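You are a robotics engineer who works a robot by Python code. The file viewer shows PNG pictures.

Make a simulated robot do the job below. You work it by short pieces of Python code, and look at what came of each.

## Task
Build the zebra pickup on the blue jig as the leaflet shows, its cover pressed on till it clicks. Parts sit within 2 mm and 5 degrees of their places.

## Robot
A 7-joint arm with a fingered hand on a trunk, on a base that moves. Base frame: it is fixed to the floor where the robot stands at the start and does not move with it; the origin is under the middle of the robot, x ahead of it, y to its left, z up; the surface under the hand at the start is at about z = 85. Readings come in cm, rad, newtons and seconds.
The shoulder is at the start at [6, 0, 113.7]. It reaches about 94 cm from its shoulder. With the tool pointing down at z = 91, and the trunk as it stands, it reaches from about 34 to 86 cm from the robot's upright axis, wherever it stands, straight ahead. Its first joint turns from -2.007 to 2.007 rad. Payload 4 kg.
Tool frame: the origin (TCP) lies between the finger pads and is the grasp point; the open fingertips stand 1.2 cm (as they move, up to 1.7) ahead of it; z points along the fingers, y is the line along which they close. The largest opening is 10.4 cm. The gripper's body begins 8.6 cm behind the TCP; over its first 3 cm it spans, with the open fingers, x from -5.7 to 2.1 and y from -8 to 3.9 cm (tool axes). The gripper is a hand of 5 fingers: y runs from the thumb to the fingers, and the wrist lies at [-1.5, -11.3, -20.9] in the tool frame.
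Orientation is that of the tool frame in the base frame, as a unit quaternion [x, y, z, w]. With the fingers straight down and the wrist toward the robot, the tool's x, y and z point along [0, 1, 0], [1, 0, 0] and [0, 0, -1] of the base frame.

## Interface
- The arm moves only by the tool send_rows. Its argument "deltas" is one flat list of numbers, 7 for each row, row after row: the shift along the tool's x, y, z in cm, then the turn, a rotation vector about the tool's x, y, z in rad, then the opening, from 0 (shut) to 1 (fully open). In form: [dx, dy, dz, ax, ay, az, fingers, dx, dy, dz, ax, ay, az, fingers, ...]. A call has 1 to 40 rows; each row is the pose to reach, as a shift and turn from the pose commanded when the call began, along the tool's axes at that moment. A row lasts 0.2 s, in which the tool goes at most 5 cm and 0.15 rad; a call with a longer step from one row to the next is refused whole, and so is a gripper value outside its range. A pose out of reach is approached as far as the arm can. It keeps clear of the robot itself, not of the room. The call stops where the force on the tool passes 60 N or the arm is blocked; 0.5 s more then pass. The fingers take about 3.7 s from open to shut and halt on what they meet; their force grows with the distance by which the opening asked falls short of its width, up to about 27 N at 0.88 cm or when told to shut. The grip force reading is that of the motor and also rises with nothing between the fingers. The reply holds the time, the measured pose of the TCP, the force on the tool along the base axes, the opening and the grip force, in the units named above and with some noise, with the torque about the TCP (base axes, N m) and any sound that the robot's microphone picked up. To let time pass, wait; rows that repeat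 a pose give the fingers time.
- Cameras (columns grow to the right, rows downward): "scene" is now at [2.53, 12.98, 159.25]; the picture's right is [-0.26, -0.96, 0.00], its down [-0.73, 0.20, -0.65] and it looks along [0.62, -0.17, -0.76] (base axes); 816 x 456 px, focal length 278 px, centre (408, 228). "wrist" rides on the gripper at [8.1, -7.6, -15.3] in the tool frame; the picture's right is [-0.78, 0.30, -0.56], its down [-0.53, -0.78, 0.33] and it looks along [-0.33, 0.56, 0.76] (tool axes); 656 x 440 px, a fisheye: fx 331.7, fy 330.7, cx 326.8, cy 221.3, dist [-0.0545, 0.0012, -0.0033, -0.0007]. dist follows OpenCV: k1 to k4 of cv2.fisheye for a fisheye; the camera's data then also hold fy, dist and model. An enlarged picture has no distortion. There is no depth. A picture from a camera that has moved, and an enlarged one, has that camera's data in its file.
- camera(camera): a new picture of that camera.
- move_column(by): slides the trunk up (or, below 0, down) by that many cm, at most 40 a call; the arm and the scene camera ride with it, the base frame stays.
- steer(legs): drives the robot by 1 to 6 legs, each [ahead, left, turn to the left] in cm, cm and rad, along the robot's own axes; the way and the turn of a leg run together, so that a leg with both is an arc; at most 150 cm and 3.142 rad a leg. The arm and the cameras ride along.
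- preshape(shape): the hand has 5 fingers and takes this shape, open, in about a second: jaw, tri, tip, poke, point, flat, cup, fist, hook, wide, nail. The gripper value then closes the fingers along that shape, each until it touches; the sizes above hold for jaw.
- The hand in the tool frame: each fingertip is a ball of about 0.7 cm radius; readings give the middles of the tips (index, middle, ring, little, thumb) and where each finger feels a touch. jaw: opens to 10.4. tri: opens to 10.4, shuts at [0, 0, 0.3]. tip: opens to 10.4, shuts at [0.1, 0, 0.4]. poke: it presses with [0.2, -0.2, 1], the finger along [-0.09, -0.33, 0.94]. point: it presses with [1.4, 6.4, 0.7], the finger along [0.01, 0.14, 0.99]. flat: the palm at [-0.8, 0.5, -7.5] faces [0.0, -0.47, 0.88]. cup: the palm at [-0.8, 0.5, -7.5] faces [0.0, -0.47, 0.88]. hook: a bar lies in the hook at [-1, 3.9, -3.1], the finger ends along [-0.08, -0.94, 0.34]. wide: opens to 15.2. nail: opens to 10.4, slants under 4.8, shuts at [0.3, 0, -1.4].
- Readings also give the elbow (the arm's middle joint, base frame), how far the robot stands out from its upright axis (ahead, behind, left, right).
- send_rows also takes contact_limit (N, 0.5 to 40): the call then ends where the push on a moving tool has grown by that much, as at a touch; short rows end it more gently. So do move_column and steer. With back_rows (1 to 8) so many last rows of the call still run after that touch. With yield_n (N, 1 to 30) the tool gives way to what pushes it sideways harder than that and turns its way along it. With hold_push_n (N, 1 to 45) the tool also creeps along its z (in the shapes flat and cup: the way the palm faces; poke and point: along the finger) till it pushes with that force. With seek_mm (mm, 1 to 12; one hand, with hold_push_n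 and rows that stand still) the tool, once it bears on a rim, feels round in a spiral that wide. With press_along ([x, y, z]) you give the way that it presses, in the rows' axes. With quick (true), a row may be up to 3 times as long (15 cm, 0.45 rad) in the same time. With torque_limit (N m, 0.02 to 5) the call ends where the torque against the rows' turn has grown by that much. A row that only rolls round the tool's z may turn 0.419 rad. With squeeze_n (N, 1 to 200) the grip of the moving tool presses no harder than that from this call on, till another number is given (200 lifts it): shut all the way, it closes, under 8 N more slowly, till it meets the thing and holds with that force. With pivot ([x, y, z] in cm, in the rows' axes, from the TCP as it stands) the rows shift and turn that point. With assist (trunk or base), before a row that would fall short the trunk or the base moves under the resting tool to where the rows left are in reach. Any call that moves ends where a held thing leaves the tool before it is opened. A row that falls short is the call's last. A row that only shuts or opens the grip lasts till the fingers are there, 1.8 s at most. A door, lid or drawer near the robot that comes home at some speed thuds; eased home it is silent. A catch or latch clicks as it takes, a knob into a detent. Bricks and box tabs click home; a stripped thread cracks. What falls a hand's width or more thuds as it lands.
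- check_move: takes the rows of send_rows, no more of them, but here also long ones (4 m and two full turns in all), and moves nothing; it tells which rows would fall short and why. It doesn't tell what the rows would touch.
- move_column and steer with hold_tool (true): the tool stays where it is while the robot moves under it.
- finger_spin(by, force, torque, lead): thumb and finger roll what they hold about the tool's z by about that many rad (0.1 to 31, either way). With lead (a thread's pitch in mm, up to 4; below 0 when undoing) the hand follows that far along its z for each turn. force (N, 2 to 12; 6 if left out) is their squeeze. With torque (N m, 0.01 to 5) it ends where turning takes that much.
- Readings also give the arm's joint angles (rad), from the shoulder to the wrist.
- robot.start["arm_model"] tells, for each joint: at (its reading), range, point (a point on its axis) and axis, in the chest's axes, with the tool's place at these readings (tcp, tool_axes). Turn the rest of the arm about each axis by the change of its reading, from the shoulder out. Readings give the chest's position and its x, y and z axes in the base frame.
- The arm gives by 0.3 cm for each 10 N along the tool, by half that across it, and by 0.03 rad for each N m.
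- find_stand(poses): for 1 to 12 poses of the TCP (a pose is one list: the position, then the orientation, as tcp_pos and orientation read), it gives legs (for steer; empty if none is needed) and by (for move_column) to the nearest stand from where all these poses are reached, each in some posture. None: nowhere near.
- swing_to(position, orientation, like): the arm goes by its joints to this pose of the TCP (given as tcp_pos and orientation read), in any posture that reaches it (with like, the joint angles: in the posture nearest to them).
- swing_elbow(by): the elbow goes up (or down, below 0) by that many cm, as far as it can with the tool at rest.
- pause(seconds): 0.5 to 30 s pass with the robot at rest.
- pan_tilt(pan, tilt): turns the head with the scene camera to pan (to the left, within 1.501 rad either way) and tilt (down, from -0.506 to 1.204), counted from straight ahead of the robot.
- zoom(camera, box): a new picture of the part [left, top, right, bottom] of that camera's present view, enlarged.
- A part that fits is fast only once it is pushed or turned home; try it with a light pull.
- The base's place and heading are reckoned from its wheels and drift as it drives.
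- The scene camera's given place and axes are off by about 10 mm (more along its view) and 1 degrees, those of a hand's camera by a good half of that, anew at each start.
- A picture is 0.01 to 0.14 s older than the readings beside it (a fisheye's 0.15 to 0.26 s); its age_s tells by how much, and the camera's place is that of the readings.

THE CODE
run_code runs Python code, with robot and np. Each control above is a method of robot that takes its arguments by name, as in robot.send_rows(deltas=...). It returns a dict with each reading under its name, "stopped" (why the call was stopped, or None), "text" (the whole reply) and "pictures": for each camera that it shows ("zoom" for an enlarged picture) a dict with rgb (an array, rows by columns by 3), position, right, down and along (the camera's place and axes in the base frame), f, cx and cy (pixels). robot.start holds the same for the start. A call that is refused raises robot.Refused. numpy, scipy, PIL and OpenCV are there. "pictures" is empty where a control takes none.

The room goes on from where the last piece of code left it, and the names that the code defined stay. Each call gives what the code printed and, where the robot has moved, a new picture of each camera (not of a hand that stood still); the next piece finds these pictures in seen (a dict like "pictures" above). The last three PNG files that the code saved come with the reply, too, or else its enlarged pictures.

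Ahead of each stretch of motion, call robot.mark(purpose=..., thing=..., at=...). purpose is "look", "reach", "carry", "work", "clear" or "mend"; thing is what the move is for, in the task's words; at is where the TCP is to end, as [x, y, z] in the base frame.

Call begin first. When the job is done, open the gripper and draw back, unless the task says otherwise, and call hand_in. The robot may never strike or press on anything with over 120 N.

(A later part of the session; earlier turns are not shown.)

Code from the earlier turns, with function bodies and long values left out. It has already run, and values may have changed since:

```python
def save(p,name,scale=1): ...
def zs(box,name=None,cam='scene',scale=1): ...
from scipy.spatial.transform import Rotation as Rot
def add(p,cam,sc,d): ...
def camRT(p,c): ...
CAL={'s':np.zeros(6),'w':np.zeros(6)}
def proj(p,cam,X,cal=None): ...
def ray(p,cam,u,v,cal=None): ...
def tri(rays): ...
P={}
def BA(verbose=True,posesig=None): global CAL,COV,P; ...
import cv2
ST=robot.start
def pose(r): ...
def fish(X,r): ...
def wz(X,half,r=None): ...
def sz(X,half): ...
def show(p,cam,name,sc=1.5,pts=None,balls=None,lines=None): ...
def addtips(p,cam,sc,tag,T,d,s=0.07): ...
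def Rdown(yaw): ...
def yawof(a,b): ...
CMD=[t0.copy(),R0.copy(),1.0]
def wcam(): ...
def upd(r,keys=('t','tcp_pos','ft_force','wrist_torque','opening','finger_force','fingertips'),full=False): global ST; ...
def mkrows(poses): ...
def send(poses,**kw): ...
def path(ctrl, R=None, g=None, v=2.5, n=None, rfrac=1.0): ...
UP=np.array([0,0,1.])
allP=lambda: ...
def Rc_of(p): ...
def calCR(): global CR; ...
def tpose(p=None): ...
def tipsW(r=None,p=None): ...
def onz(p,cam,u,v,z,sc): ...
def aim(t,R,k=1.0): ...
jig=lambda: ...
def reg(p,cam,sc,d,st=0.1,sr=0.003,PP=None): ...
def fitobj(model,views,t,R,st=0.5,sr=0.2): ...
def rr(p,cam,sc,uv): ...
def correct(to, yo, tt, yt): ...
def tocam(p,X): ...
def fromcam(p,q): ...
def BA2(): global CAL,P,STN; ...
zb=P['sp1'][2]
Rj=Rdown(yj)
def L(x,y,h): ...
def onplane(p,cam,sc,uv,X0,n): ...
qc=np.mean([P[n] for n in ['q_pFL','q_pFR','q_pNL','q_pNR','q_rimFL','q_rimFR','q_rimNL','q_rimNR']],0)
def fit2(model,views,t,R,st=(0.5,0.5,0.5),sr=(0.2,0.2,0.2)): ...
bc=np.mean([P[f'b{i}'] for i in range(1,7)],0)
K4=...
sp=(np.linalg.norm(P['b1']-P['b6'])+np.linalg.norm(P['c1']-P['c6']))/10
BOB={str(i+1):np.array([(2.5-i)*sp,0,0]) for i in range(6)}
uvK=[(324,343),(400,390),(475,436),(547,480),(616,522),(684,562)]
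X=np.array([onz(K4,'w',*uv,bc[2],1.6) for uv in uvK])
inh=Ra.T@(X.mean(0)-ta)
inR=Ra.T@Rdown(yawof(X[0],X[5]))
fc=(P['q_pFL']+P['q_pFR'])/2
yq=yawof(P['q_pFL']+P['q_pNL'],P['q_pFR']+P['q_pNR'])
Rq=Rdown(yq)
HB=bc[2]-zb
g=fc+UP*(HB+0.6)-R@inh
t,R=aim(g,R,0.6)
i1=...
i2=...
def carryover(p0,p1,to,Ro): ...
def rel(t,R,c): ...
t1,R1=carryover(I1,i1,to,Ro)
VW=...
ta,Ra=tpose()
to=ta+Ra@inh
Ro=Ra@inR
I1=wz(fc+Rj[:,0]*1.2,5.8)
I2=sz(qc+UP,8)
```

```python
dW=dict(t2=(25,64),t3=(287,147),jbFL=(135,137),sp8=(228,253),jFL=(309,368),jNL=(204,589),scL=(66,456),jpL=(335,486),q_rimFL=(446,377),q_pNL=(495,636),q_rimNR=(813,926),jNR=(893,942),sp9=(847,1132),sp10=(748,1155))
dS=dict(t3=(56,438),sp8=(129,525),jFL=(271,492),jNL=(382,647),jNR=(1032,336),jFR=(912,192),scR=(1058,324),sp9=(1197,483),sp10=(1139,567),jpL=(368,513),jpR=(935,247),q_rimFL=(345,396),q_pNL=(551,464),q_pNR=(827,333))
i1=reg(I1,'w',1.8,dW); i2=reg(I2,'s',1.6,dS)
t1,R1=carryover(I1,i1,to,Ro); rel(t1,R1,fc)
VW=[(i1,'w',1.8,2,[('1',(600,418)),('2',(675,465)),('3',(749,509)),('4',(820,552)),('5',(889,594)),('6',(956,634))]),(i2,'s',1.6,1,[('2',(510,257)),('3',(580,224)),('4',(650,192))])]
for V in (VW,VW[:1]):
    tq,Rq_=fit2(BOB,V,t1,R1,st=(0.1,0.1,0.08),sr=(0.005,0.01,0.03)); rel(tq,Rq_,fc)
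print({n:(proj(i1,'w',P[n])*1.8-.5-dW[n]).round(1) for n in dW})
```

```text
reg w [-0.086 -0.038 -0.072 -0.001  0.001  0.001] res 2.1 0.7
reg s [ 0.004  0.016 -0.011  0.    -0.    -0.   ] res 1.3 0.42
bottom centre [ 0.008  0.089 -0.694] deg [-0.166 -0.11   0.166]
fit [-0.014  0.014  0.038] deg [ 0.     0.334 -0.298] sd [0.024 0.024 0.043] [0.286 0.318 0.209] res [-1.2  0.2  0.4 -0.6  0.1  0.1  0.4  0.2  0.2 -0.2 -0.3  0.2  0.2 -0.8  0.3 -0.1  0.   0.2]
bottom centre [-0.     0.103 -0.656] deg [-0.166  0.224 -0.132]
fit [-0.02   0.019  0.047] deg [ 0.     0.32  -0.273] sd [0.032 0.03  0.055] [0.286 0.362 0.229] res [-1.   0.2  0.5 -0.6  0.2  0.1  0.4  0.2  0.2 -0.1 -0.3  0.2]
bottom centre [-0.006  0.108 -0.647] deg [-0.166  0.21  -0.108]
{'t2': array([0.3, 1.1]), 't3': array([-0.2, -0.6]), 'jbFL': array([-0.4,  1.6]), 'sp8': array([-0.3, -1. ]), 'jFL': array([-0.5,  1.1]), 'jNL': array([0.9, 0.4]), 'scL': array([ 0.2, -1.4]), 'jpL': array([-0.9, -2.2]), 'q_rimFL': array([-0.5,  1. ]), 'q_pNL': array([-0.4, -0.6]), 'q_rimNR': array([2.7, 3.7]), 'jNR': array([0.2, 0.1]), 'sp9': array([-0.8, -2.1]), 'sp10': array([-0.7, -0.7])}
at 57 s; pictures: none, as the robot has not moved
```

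```python
def gray(p): return cv2.cvtColor(np.asarray(p['rgb']).astype(np.uint8),cv2.COLOR_RGB2GRAY).astype(np.float32)
def track(p0,p1,cam,sc,d,X0,X1,w=11,s=12,thr=0.8):
    g0,g1=gray(p0),gray(p1); out={}
    for n,uv in d.items():
        u0=(np.array(uv)+.5)/sc-.5; u1=u0+proj(p1,cam,X1[n])-proj(p0,cam,X0[n])
        if min(u1)<4 or u1[0]>g1.shape[1]-4 or u1[1]>g1.shape[0]-4: continue
        a=cv2.getRectSubPix(g0,(2*w+1,2*w+1),tuple(map(float,u0))); b=cv2.getRectSubPix(g1,(2*(w+s)+1,2*(w+s)+1),tuple(map(float,u1)))
        m=cv2.matchTemplate(b,a,cv2.TM_CCOEFF_NORMED); j,i=np.unravel_index(m.argmax(),m.shape)
        if m.max()<thr or not(0<i<2*s and 0<j<2*s): continue
        f=lambda a,b,c:0.5*(a-c)/(a-2*b+c)
        out[n]=tuple((u1+[i-s+f(*m[j,i-1:i+2]),j-s+f(*m[j-1:j+2,i])]+.5)*sc-.5)
    return out
REF=dict(i1=i1,i2=i2,dW={k:v for k,v in dW.items() if k!='q_rimNR'},dS=dS,bW=dict(VW[0][4]),bS=dict(VW[1][4]),t=tq,R=Rq_)
def measure(c):
    global I1,I2,i1,i2
    ta,Ra=tpose(); to=ta+Ra@inh; Ro=Ra@inR
    I1=wz(c+Rj[:,0]*1.2,5.8); I2=sz(qc+UP,8)
    a=track(REF['i1'],I1,'w',1.8,REF['dW'],P,P); b=track(REF['i2'],I2,'s',1.6,REF['dS'],P,P); print(len(a),len(b))
    i1=reg(I1,'w',1.8,a); i2=reg(I2,'s',1.6,b); t1,R1=carryover(I1,i1,to,Ro)
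    X0={k:REF['t']+REF['R']@v for k,v in BOB.items()}; X1={k:t1+R1@v for k,v in BOB.items()}
    a=track(REF['i1'],i1,'w',1.8,REF['bW'],X0,X1,w=13); b=track(REF['i2'],i2,'s',1.6,REF['bS'],X0,X1,w=13)
    tq,Rq_=fit2(BOB,[(i1,'w',1.8,2,list(a.items())),(i2,'s',1.6,1,list(b.items()))],t1,R1,st=(0.1,0.1,0.08),sr=(0.005,0.01,0.03)); rel(tq,Rq_,c)
    show(I1,'w','a1.png',1.4); show(I2,'s','a2.png',1.3)
    return tq,Rq_
t=CMD[0]+Rq@np.array([0,-0.10,0.53]); R=CMD[1]
r=send([(t+UP*0.3,R,CMD[2]),(t,R,CMD[2]),(t,R,CMD[2]),(t,R,CMD[2]),(t,R,CMD[2])],contact_limit=3)
tq,Rq_=measure(fc)
```

```text
{'stopped': None, 't': 58.0, 'tcp_pos': [54.44, -3.22, 91.2], 'ft_force': [-0.5, 0.7, -0.4], 'mean force': [-0.35, 0.11, -0.45], 'wrist_torque': [-0.02, 0.0, 0.04], 'opening': 1.6, 'finger_force': 7.8, 'fingertips': [[0.86, 1.4, 0.28], [-0.93, 1.45, 0.3], [-2.54, -0.44, -6.5], [-3.71, -0.49, -7.12], [0.01, -1.39, 0.34]], 'touch': [[0.9, 0.87, 0.21], [-0.94, 0.95, 0.32], None, None, [-0.06, -0.82, 0.34]], "joints allow a turn about the tool's z of": [6.283, -3.316]}
12 14
reg w [ 0.031  0.004  0.01  -0.     0.001  0.001] res 1.2 0.47
reg s [-0.01   0.026 -0.009 -0.    -0.    -0.   ] res 1.3 0.52
fit [-0.056  0.046  0.093] deg [ 0.     0.141 -0.113] sd [0.024 0.024 0.043] [0.286 0.322 0.213] res [-0.3  0.3  1.3 -0.5  0.6  0.   0.9 -0.2  0.5  0.  -0.3  0.2 -0.8  1.6 -0.8  1.7 -0.8  1.4]
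bottom centre [-0.012  0.052 -0.022] deg [-0.201  0.005  0.038]
at 58 s; pictures: scene, wrist, a1.png, a2.png
```

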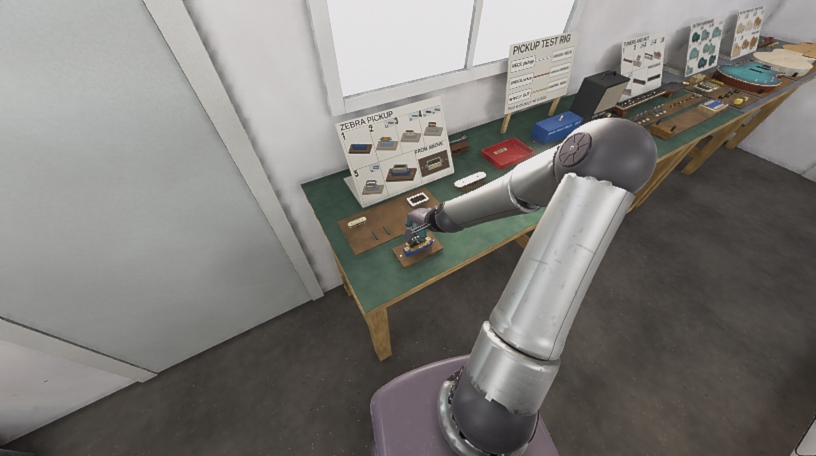

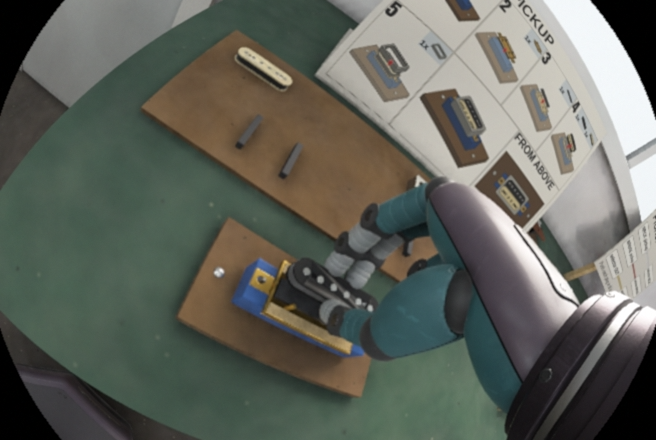

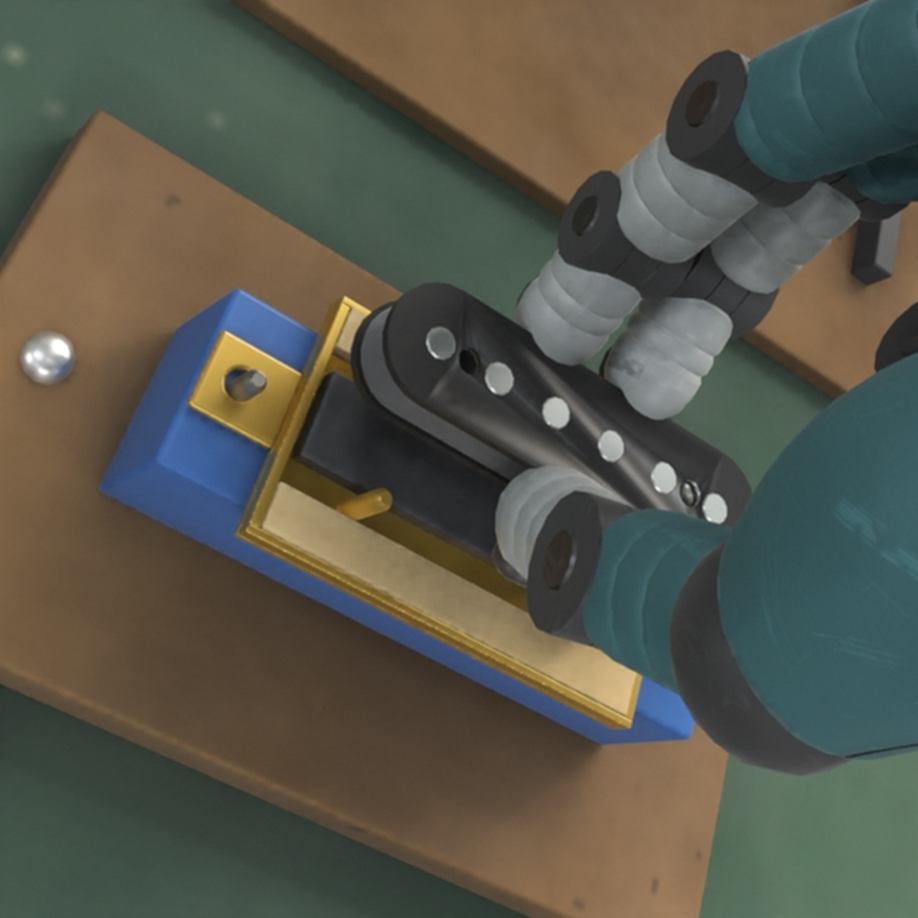

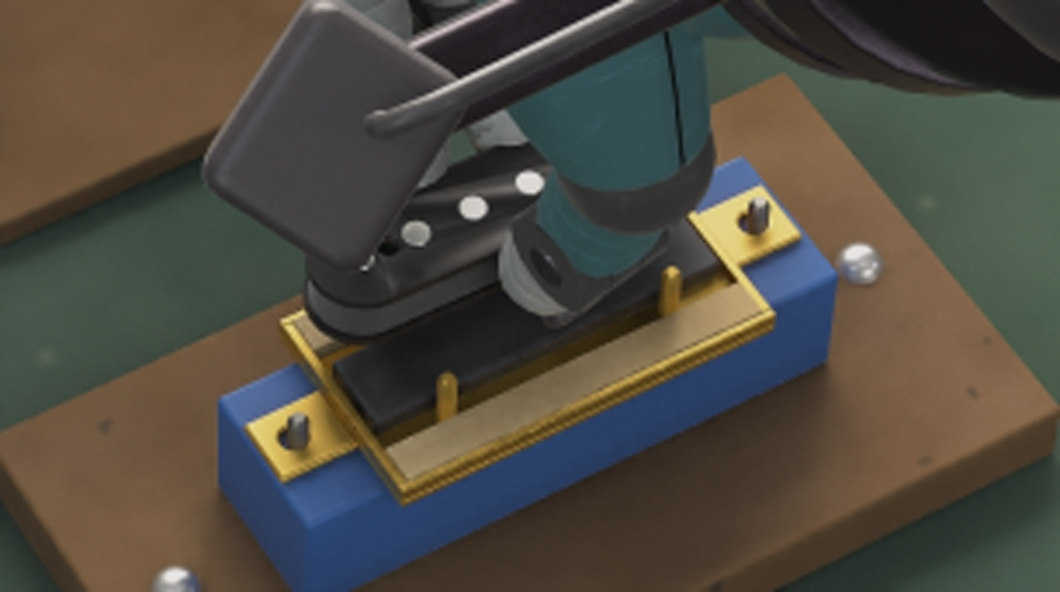

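```python
t=CMD[0]+Rq@np.array([0,-0.035,0]); R=CMD[1]
r=send([(t-UP*z,R,CMD[2]) for z in (0.08,0.2,0.35,0.55,0.75,0.88,0.88,0.88,0.88)],contact_limit=3)
tq,Rq_=measure(fc)
```

```text
{'stopped': None, 't': 60.0, 'tcp_pos': [54.38, -3.21, 90.38], 'ft_force': [0.4, -0.3, 0.0], 'mean force': [0.0, 0.34, -0.37], 'wrist_torque': [-0.02, 0.0, -0.01], 'opening': 1.58, 'finger_force': 7.8, 'fingertips': [[0.86, 1.4, 0.28], [-0.93, 1.45, 0.3], [-2.54, -0.44, -6.5], [-3.71, -0.49, -7.12], [0.01, -1.39, 0.34]], 'touch': [[0.87, 0.85, 0.27], [-0.92, 0.92, 0.27], None, None, [0.02, -0.77, 0.34]], "joints allow a turn about the tool's z of": [6.283, -3.316]}
10 14
reg w [-0.134 -0.004 -0.018  0.     0.002  0.001] res 1.5 0.52
reg s [-0.024  0.019 -0.041 -0.    -0.    -0.   ] res 3.4 0.78
fit [-0.096  0.067  0.093] deg [ 0.     0.828 -0.129] sd [0.025 0.024 0.043] [0.286 0.32  0.215] res [-1.8 -0.   0.5 -0.5  0.2  0.2  0.3  0.9  0.5 -0.6 -0.2  0.3  0.1 -0.9 -0.  -0.3 -0.2  0.1]
bottom centre [0.003 0.03  0.849] deg [-0.117  0.769  0.007]
at 60 s; pictures: scene, wrist, a1.png, a2.png
```

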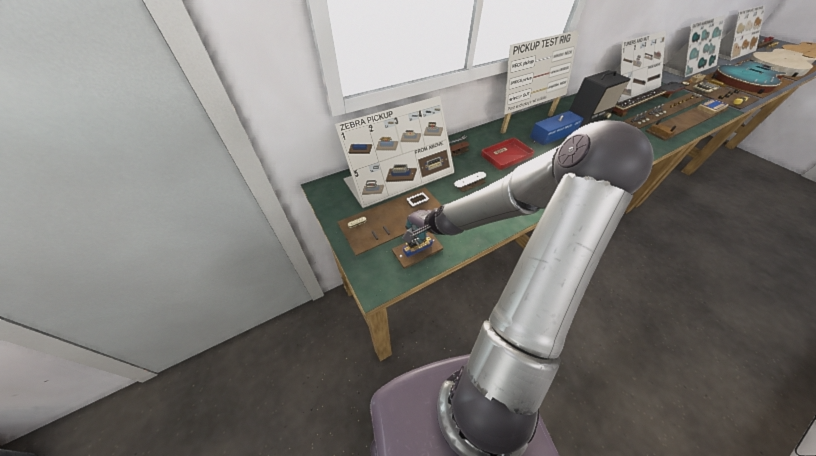

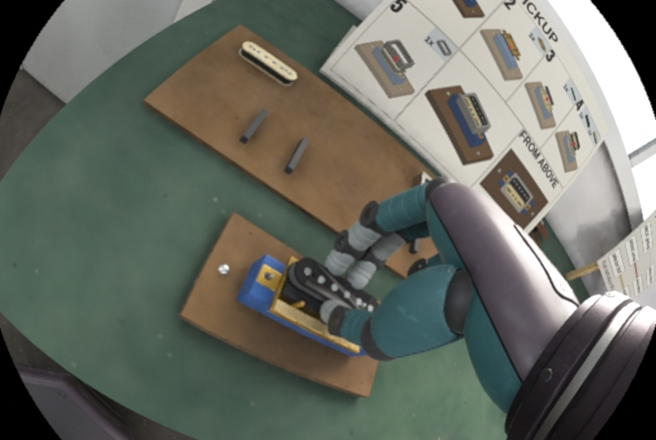

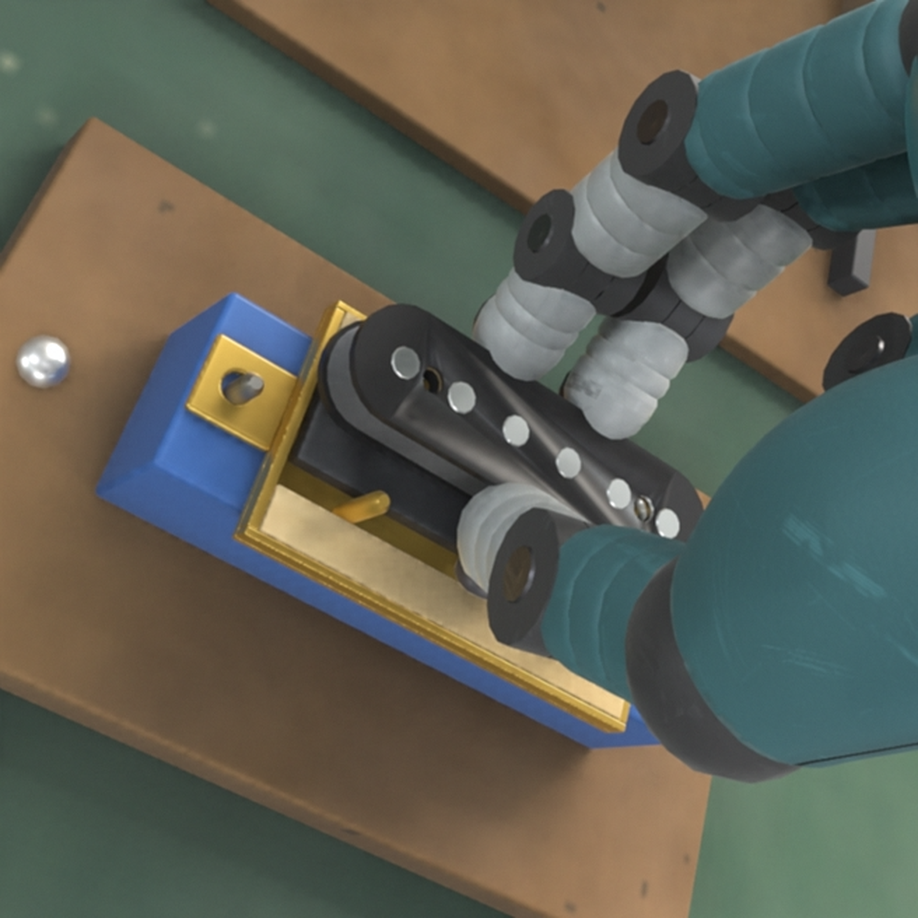

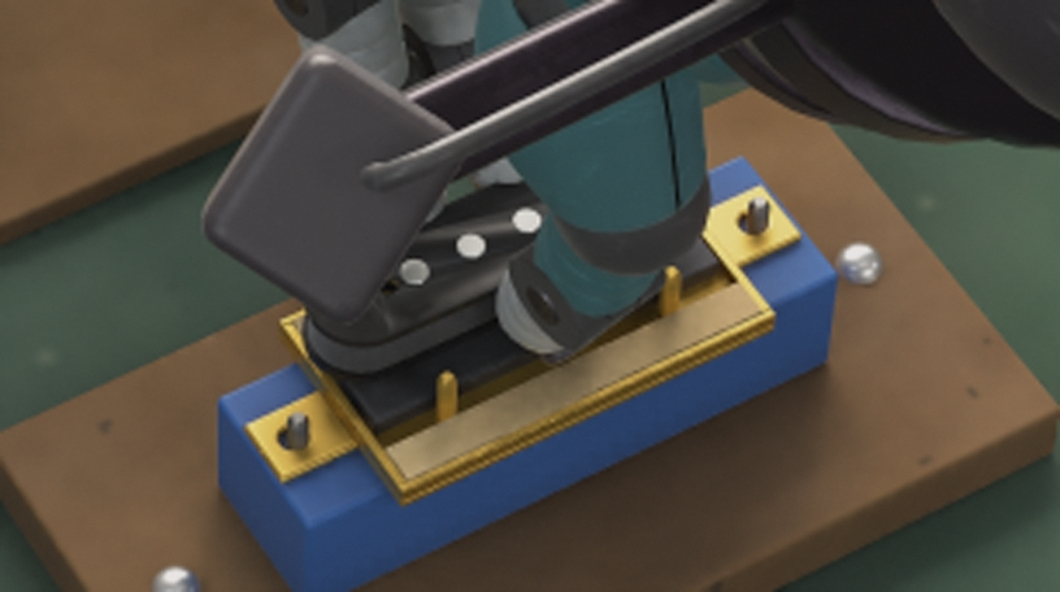

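```python
cc=np.mean([P[f'c{i}'] for i in range(1,7)],0); yc=yawof(P['c1'],P['c6']); Rcm=Rdown(yc)
robot.mark(purpose='clear',thing='black bobbin',at=[float(x) for x in CMD[0]+UP*3])
r=send([(CMD[0],CMD[1],0.27)])
h=cc+UP*2.8; Rg=Rcm@Rot.from_rotvec([np.radians(-2.8),0,0]).as_matrix()
robot.mark(purpose='reach',thing='cream bobbin',at=[float(x) for x in cc+UP*0.4])
ps=path([CMD[0]+UP*4,CMD[0]+UP*5,h+UP*4,h],Rg,0.27,v=1.9)
r=send(ps+ps[-1:])
print(h,tpose()); T=tipsW(); print((T-cc)@Rcm)
K1=wz(cc,5.5); show(K1,'w','a1.png',1.6,balls=T[[0,1,4]],pts=[P[n] for n in P if n[0]=='c' or n[:2] in('sp','bd')])
K2=sz(qc+UP,8); show(K2,'s','a2.png',1.6)
```

```text
{'stopped': None, 't': 61.1, 'tcp_pos': [54.38, -3.2, 90.39], 'ft_force': [-0.4, -1.0, 0.7], 'mean force': [0.21, -0.05, 0.05], 'wrist_torque': [-0.01, 0.0, -0.02], 'opening': 2.72, 'finger_force': 0.0, 'fingertips': [[0.87, 1.96, 0.4], [-0.89, 2.07, 0.46], [-2.51, -0.6, -6.03], [-3.73, -0.7, -6.7], [-0.08, -2.09, 0.33]], "joints allow a turn about the tool's z of": [6.283, -3.316]}
{'stopped': None, 't': 65.1, 'tcp_pos': [69.5, 14.03, 89.42], 'ft_force': [-0.7, 0.2, -0.1], 'wrist_torque': [-0.03, -0.02, -0.02], 'opening': 2.9, 'finger_force': 0.0, 'fingertips': [[0.81, 2.13, 0.39], [-0.89, 2.07, 0.46], [-2.52, -0.74, -5.47], [-3.61, -0.96, -6.31], [-0.1, -2.16, 0.3]], "joints allow a turn about the tool's z of": [2.269, -1.745]}
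[69.536 13.951 89.442] (array([69.558, 13.992, 89.622]), array([[-0.268,  0.962,  0.049],
       [ 0.963,  0.268,  0.017],
       [ 0.003,  0.052, -0.999]]))
[[ 0.837  2.182 -2.703]
 [-0.862  2.12  -2.625]
 [-2.498 -0.998 -8.397]
 [-3.59  -1.265 -9.221]
 [-0.058 -2.11  -2.568]]
at 65 s; pictures: scene, wrist, a1.png, a2.png
```

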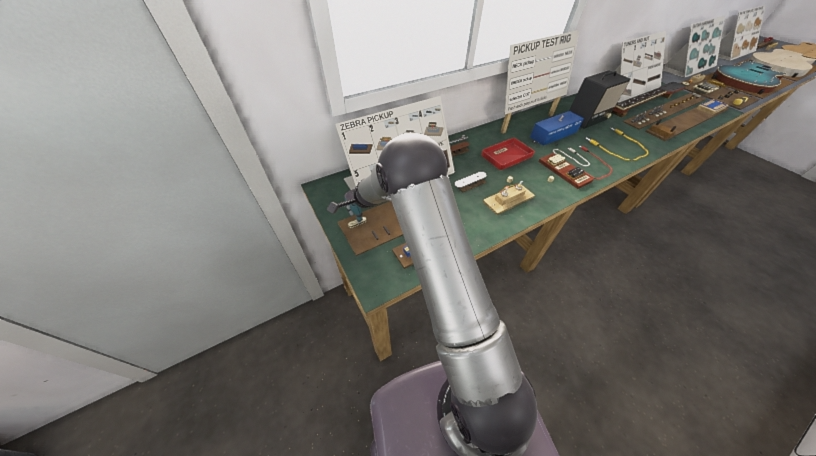

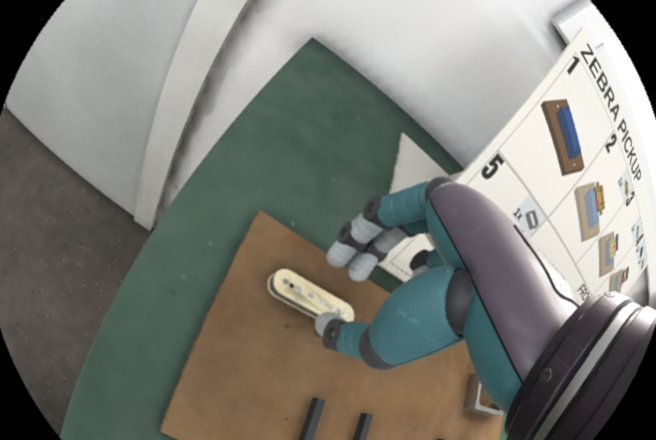

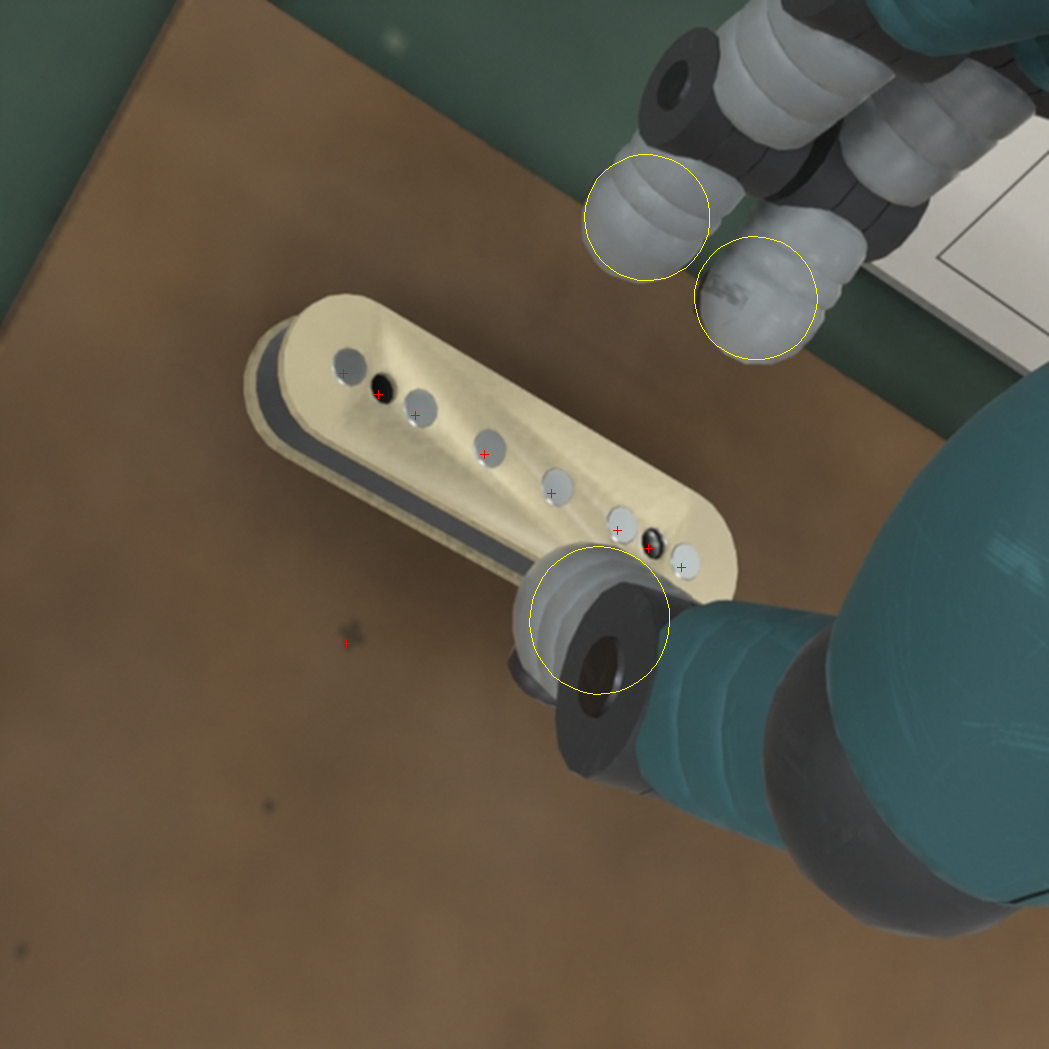

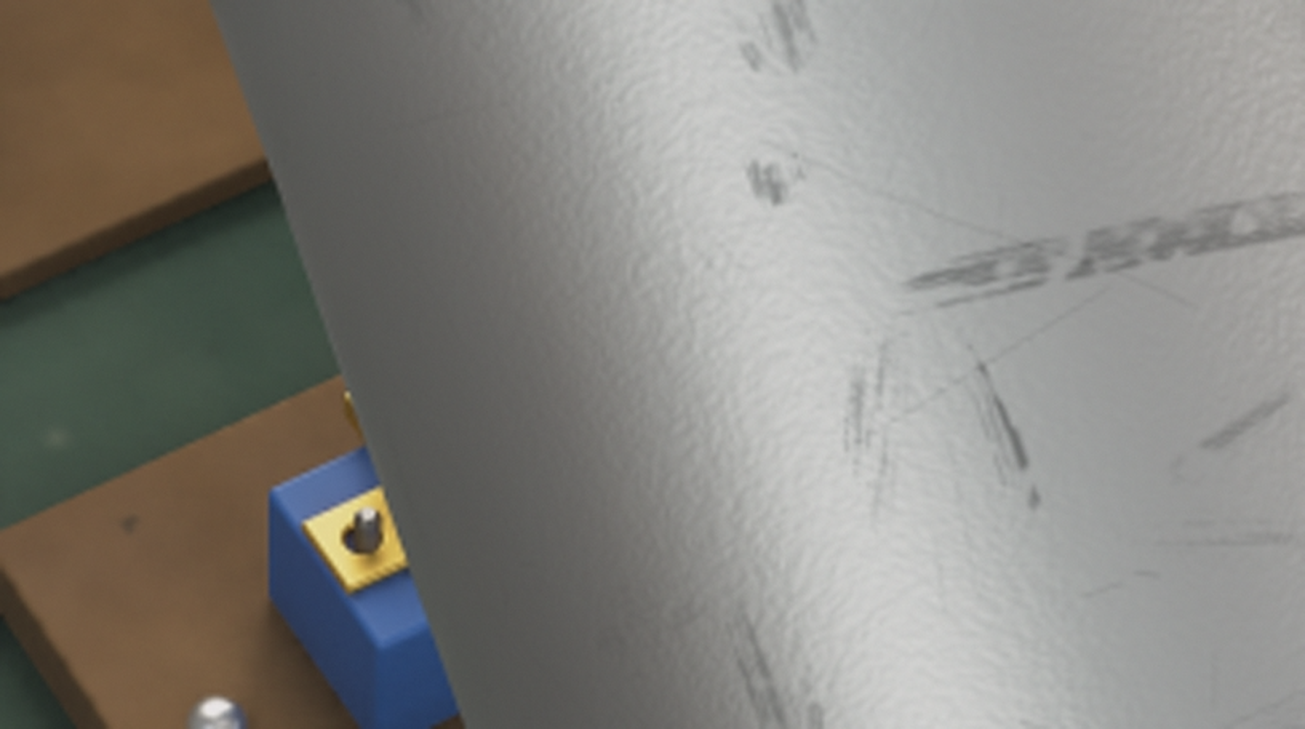

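```python
dC=dict(c1=(349,367),c2=(421,408),c3=(490,448),c4=(557,487),c5=(622,524),c6=(686,561),chL=(383,388),sp1=(351,635))
k1=reg(K1,'w',1.6,dC); ta,Ra=tpose(k1); print(ta,(ta-cc)@Rcm)
t=CMD[0]+(cc+UP*0.41-ta); R=CMD[1]
ps=path([t+UP*1.2,t],R,0.27,n=4)
r=send(ps+ps[-1:]*2,contact_limit=5)
K3=wz(cc,5.5); d=track(k1,K3,'w',1.6,dC,P,P,w=14,thr=0.7); print(d.keys()); k3=reg(K3,'w',1.6,d)
T=tipsW(ST,k3); print(tpose(k3)[0],tpose()[0],(T-cc)@Rcm)
show(k3,'w','a1.png',1.6,balls=T[[0,1,4]],pts=[P[n] for n in dC])
K5=sz(cc,7); show(K5,'s','a2.png',1.4,balls=T[[0,1,4]],pts=[P[n] for n in dC])
```

```text
reg w [-0.067 -0.004 -0.018 -0.     0.001  0.   ] res 0.5 0.26
[69.471 13.986 89.591] [ 0.052 -0.053 -2.949]
{'stopped': None, 't': 66.8, 'tcp_pos': [69.54, 13.96, 87.04], 'ft_force': [1.1, 0.6, 0.1], 'mean force': [0.17, -0.07, 0.07], 'wrist_torque': [0.02, -0.01, -0.03], 'opening': 2.9, 'finger_force': 0.1, 'fingertips': [[0.81, 2.13, 0.39], [-0.89, 2.07, 0.46], [-2.52, -0.74, -5.47], [-3.61, -0.96, -6.31], [-0.1, -2.16, 0.3]], "joints allow a turn about the tool's z of": [2.094, -1.745]}
dict_keys(['c1', 'c2', 'c3', 'c4', 'c5', 'c6', 'chL', 'sp1'])
reg w [-0.046 -0.003 -0.003 -0.001  0.001 -0.   ] res 1.1 0.46
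[69.544 13.957 87.041] [69.599 13.968 87.046] [[ 0.812  2.157 -0.12 ]
 [-0.887  2.099 -0.043]
 [-2.529 -1.014 -5.817]
 [-3.621 -1.278 -6.642]
 [-0.094 -2.133  0.013]]
at 67 s; pictures: scene, wrist, a1.png, a2.png
```

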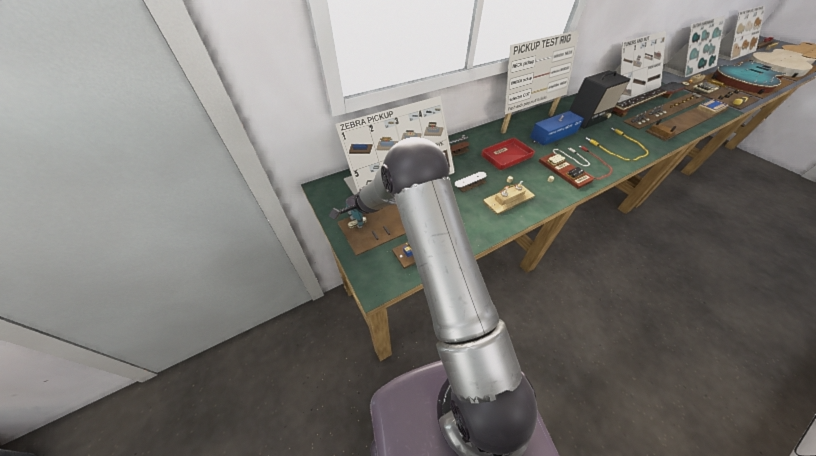

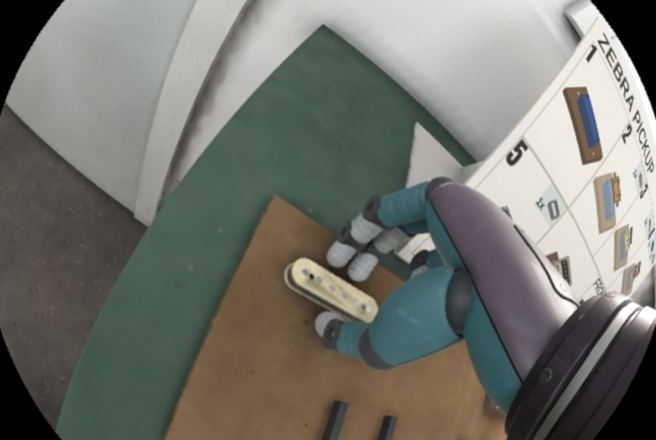

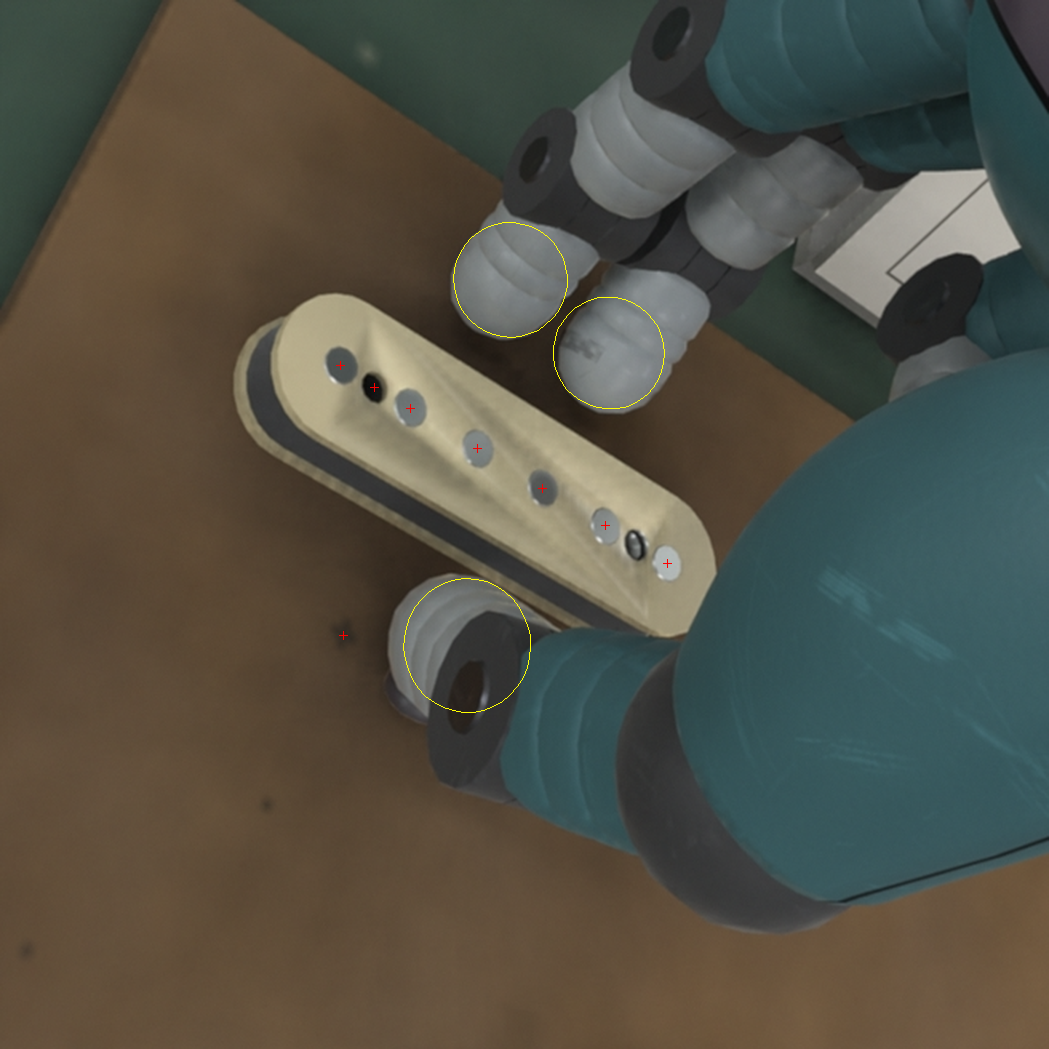

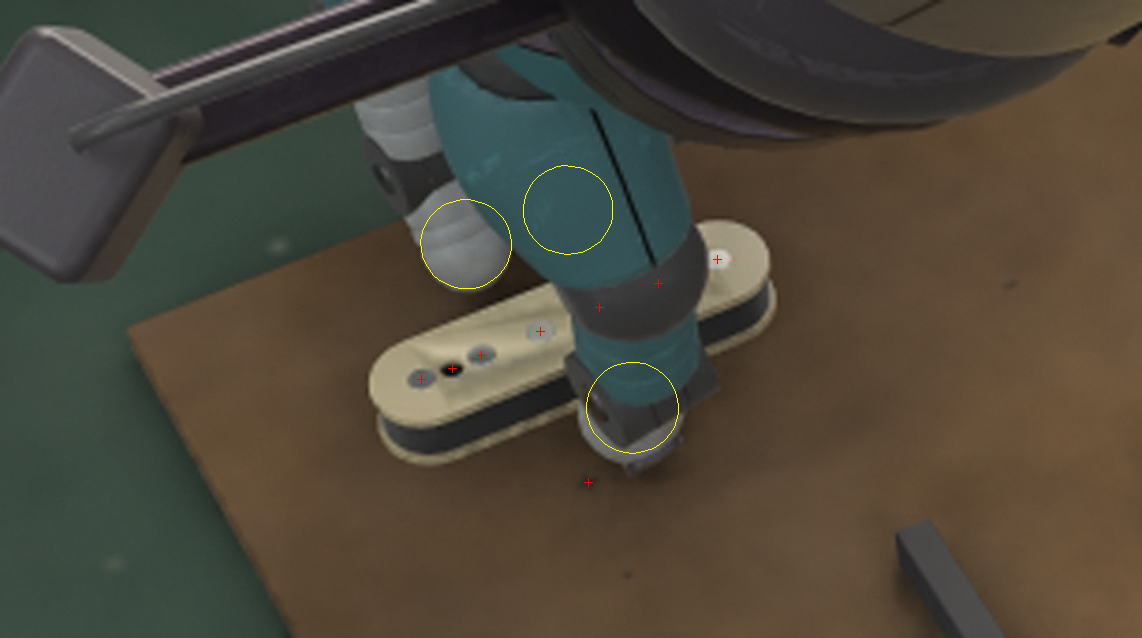

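```python
r=send([(CMD[0],CMD[1],0.05)],squeeze_n=7)
K4=wz(cc,5.5); k4=dict(K4); k4['position']=K4['position']+k3['position']-K3['position']
D=Rc_of(k3)@Rc_of(K3).T
for k in('right','down','along'): k4[k]=D@K4[k]
T=tipsW(ST,k4); print((T-cc)@Rcm)
show(k4,'w','a1.png',1.6,pts=[P[n] for n in dC])
K5=sz(cc,7); show(K5,'s','a2.png',1.4,pts=[P[n] for n in dC])
```

```text
{'stopped': None, 't': 68.0, 'tcp_pos': [69.53, 13.95, 87.02], 'ft_force': [-0.4, -0.2, -0.3], 'mean force': [0.12, 0.02, -0.13], 'wrist_torque': [-0.02, -0.02, 0.02], 'opening': 1.65, 'finger_force': 7.1, 'fingertips': [[0.83, 1.57, 0.46], [-0.98, 1.53, 0.29], [-2.47, -0.69, -6.09], [-3.62, -0.77, -6.71], [0.01, -1.46, 0.23]], 'touch': [[0.9, 0.9, 0.3], [-0.93, 0.9, 0.34], None, None, [0.04, -0.78, 0.31]], "joints allow a turn about the tool's z of": [2.094, -1.745]}
[[ 0.826  1.588  0.006]
 [-0.985  1.538 -0.157]
 [-2.489 -1.006 -6.411]
 [-3.641 -1.119 -7.023]
 [ 0.009 -1.45  -0.067]]
at 68 s; pictures: scene, wrist, a1.png, a2.png
```

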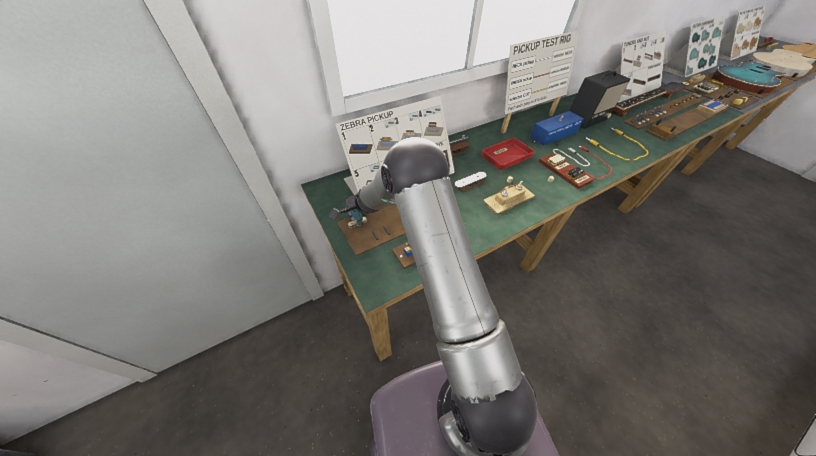

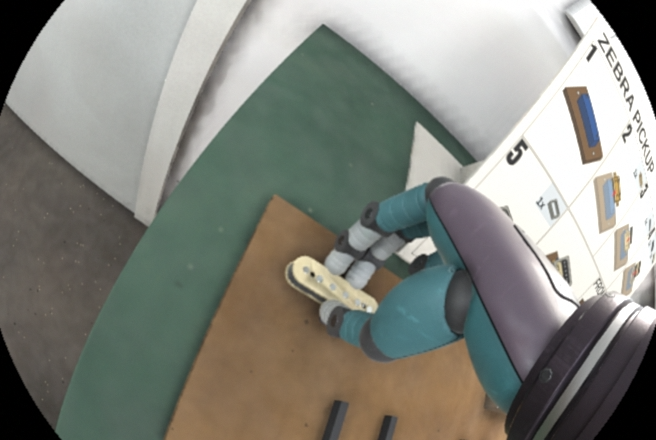

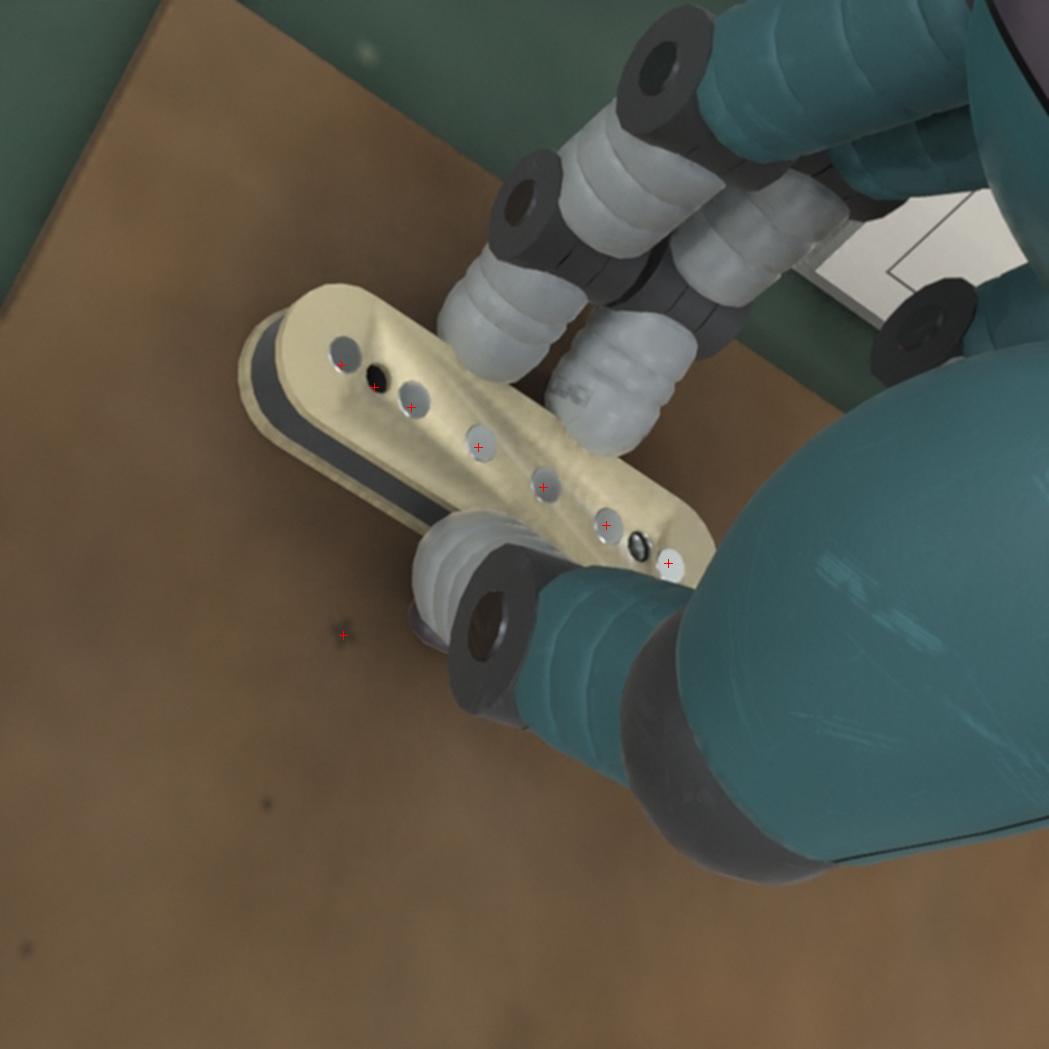

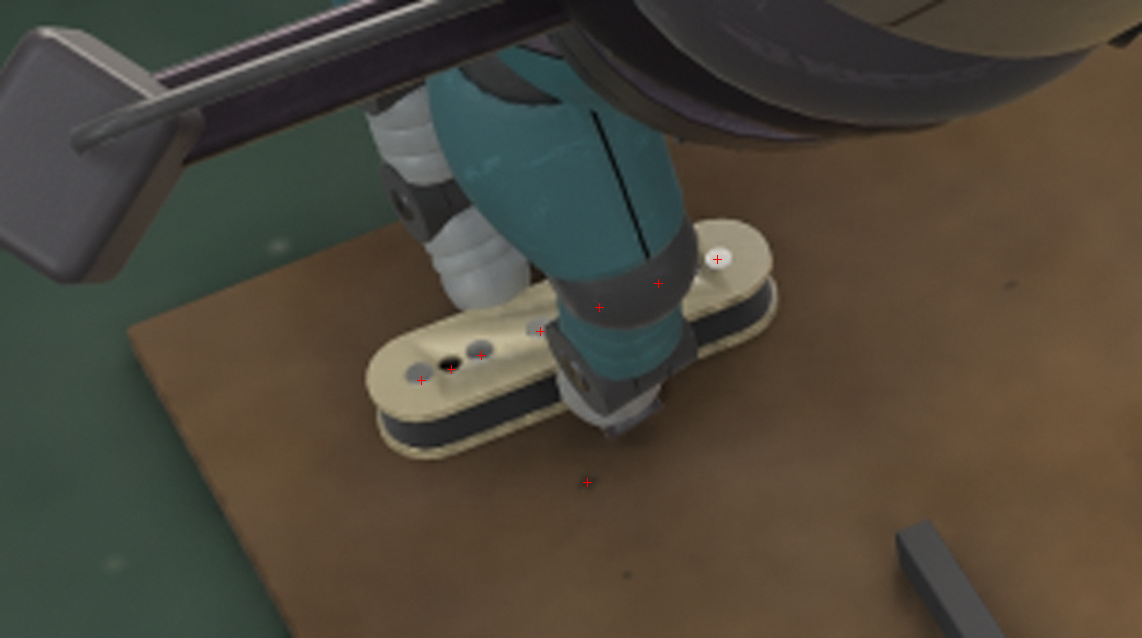

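```python
ta,Ra=tpose(k4)
uvK=[(345,355),(414,399),(481,443),(546,484),(608,526),(670,566)]
X=np.array([onz(k4,'w',*uv,cc[2],1.6) for uv in uvK]); print(np.linalg.norm(X[0]-X[5])/5)
inh=Ra.T@(X.mean(0)-ta); inR=Ra.T@Rdown(yawof(X[0],X[5])); print(inh,np.degrees(Rot.from_matrix(inR).as_rotvec()))
nc=(P['q_pNL']+P['q_pNR'])/2
R=Rq@inR.T; g=nc+UP*(HB+0.7)-R@inh
t,R=aim(g,R,0.6)
robot.mark(purpose='carry',thing='cream bobbin',at=[float(x) for x in g-UP*1.0])
ps=path([CMD[0]+UP*7,t+UP*3,t],R,v=1.7)
r=send(ps+ps[-1:]*3)
ta,Ra=tpose(); print(g,ta); to=ta+Ra@inh; Ro=Ra@inR
def outline(t,R,z,a=2.44,r=0.83):
    th=np.linspace(-np.pi/2,np.pi/2,14); pts=[(a+r*np.cos(x),r*np.sin(x),z) for x in th]+[(-a-r*np.cos(x),-r*np.sin(x),z) for x in th]; pts.append(pts[0]); return np.array(pts)@R.T+t
I1=wz(nc+Rj[:,0]*1.2,5.8); show(I1,'w','a1.png',1.8,pts=[to+Ro@v for v in BOB.values()],lines=[outline(to,Ro,HB)])
I2=sz(qc+UP,8); show(I2,'s','a2.png',1.6)
show(k4,'w','a3.png',1.6,lines=[outline(X.mean(0),Rdown(yawof(X[0],X[5])),HB)])
```

```text
1.0057818627473414
[-0.012  0.049  0.374] [ 2.919 -0.199  1.676]
{'stopped': None, 't': 72.9, 'tcp_pos': [52.68, -3.8, 91.86], 'ft_force': [0.3, -0.2, -0.7], 'mean force': [-0.03, -0.05, -0.39], 'wrist_torque': [0.01, -0.02, 0.01], 'opening': 1.65, 'finger_force': 6.8, 'fingertips': [[0.83, 1.57, 0.46], [-0.98, 1.53, 0.29], [-2.5, -0.33, -6.62], [-3.64, -0.5, -7.17], [0.01, -1.46, 0.23]], 'touch': [[0.87, 0.87, 0.28], [-0.91, 0.88, 0.3], None, None, [0.01, -0.82, 0.33]], "joints allow a turn about the tool's z of": [6.283, -3.491]}
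[52.617 -3.733 91.895] [52.576 -3.699 91.859]
at 73 s; pictures: scene, wrist, a1.png, a2.png, a3.png
```

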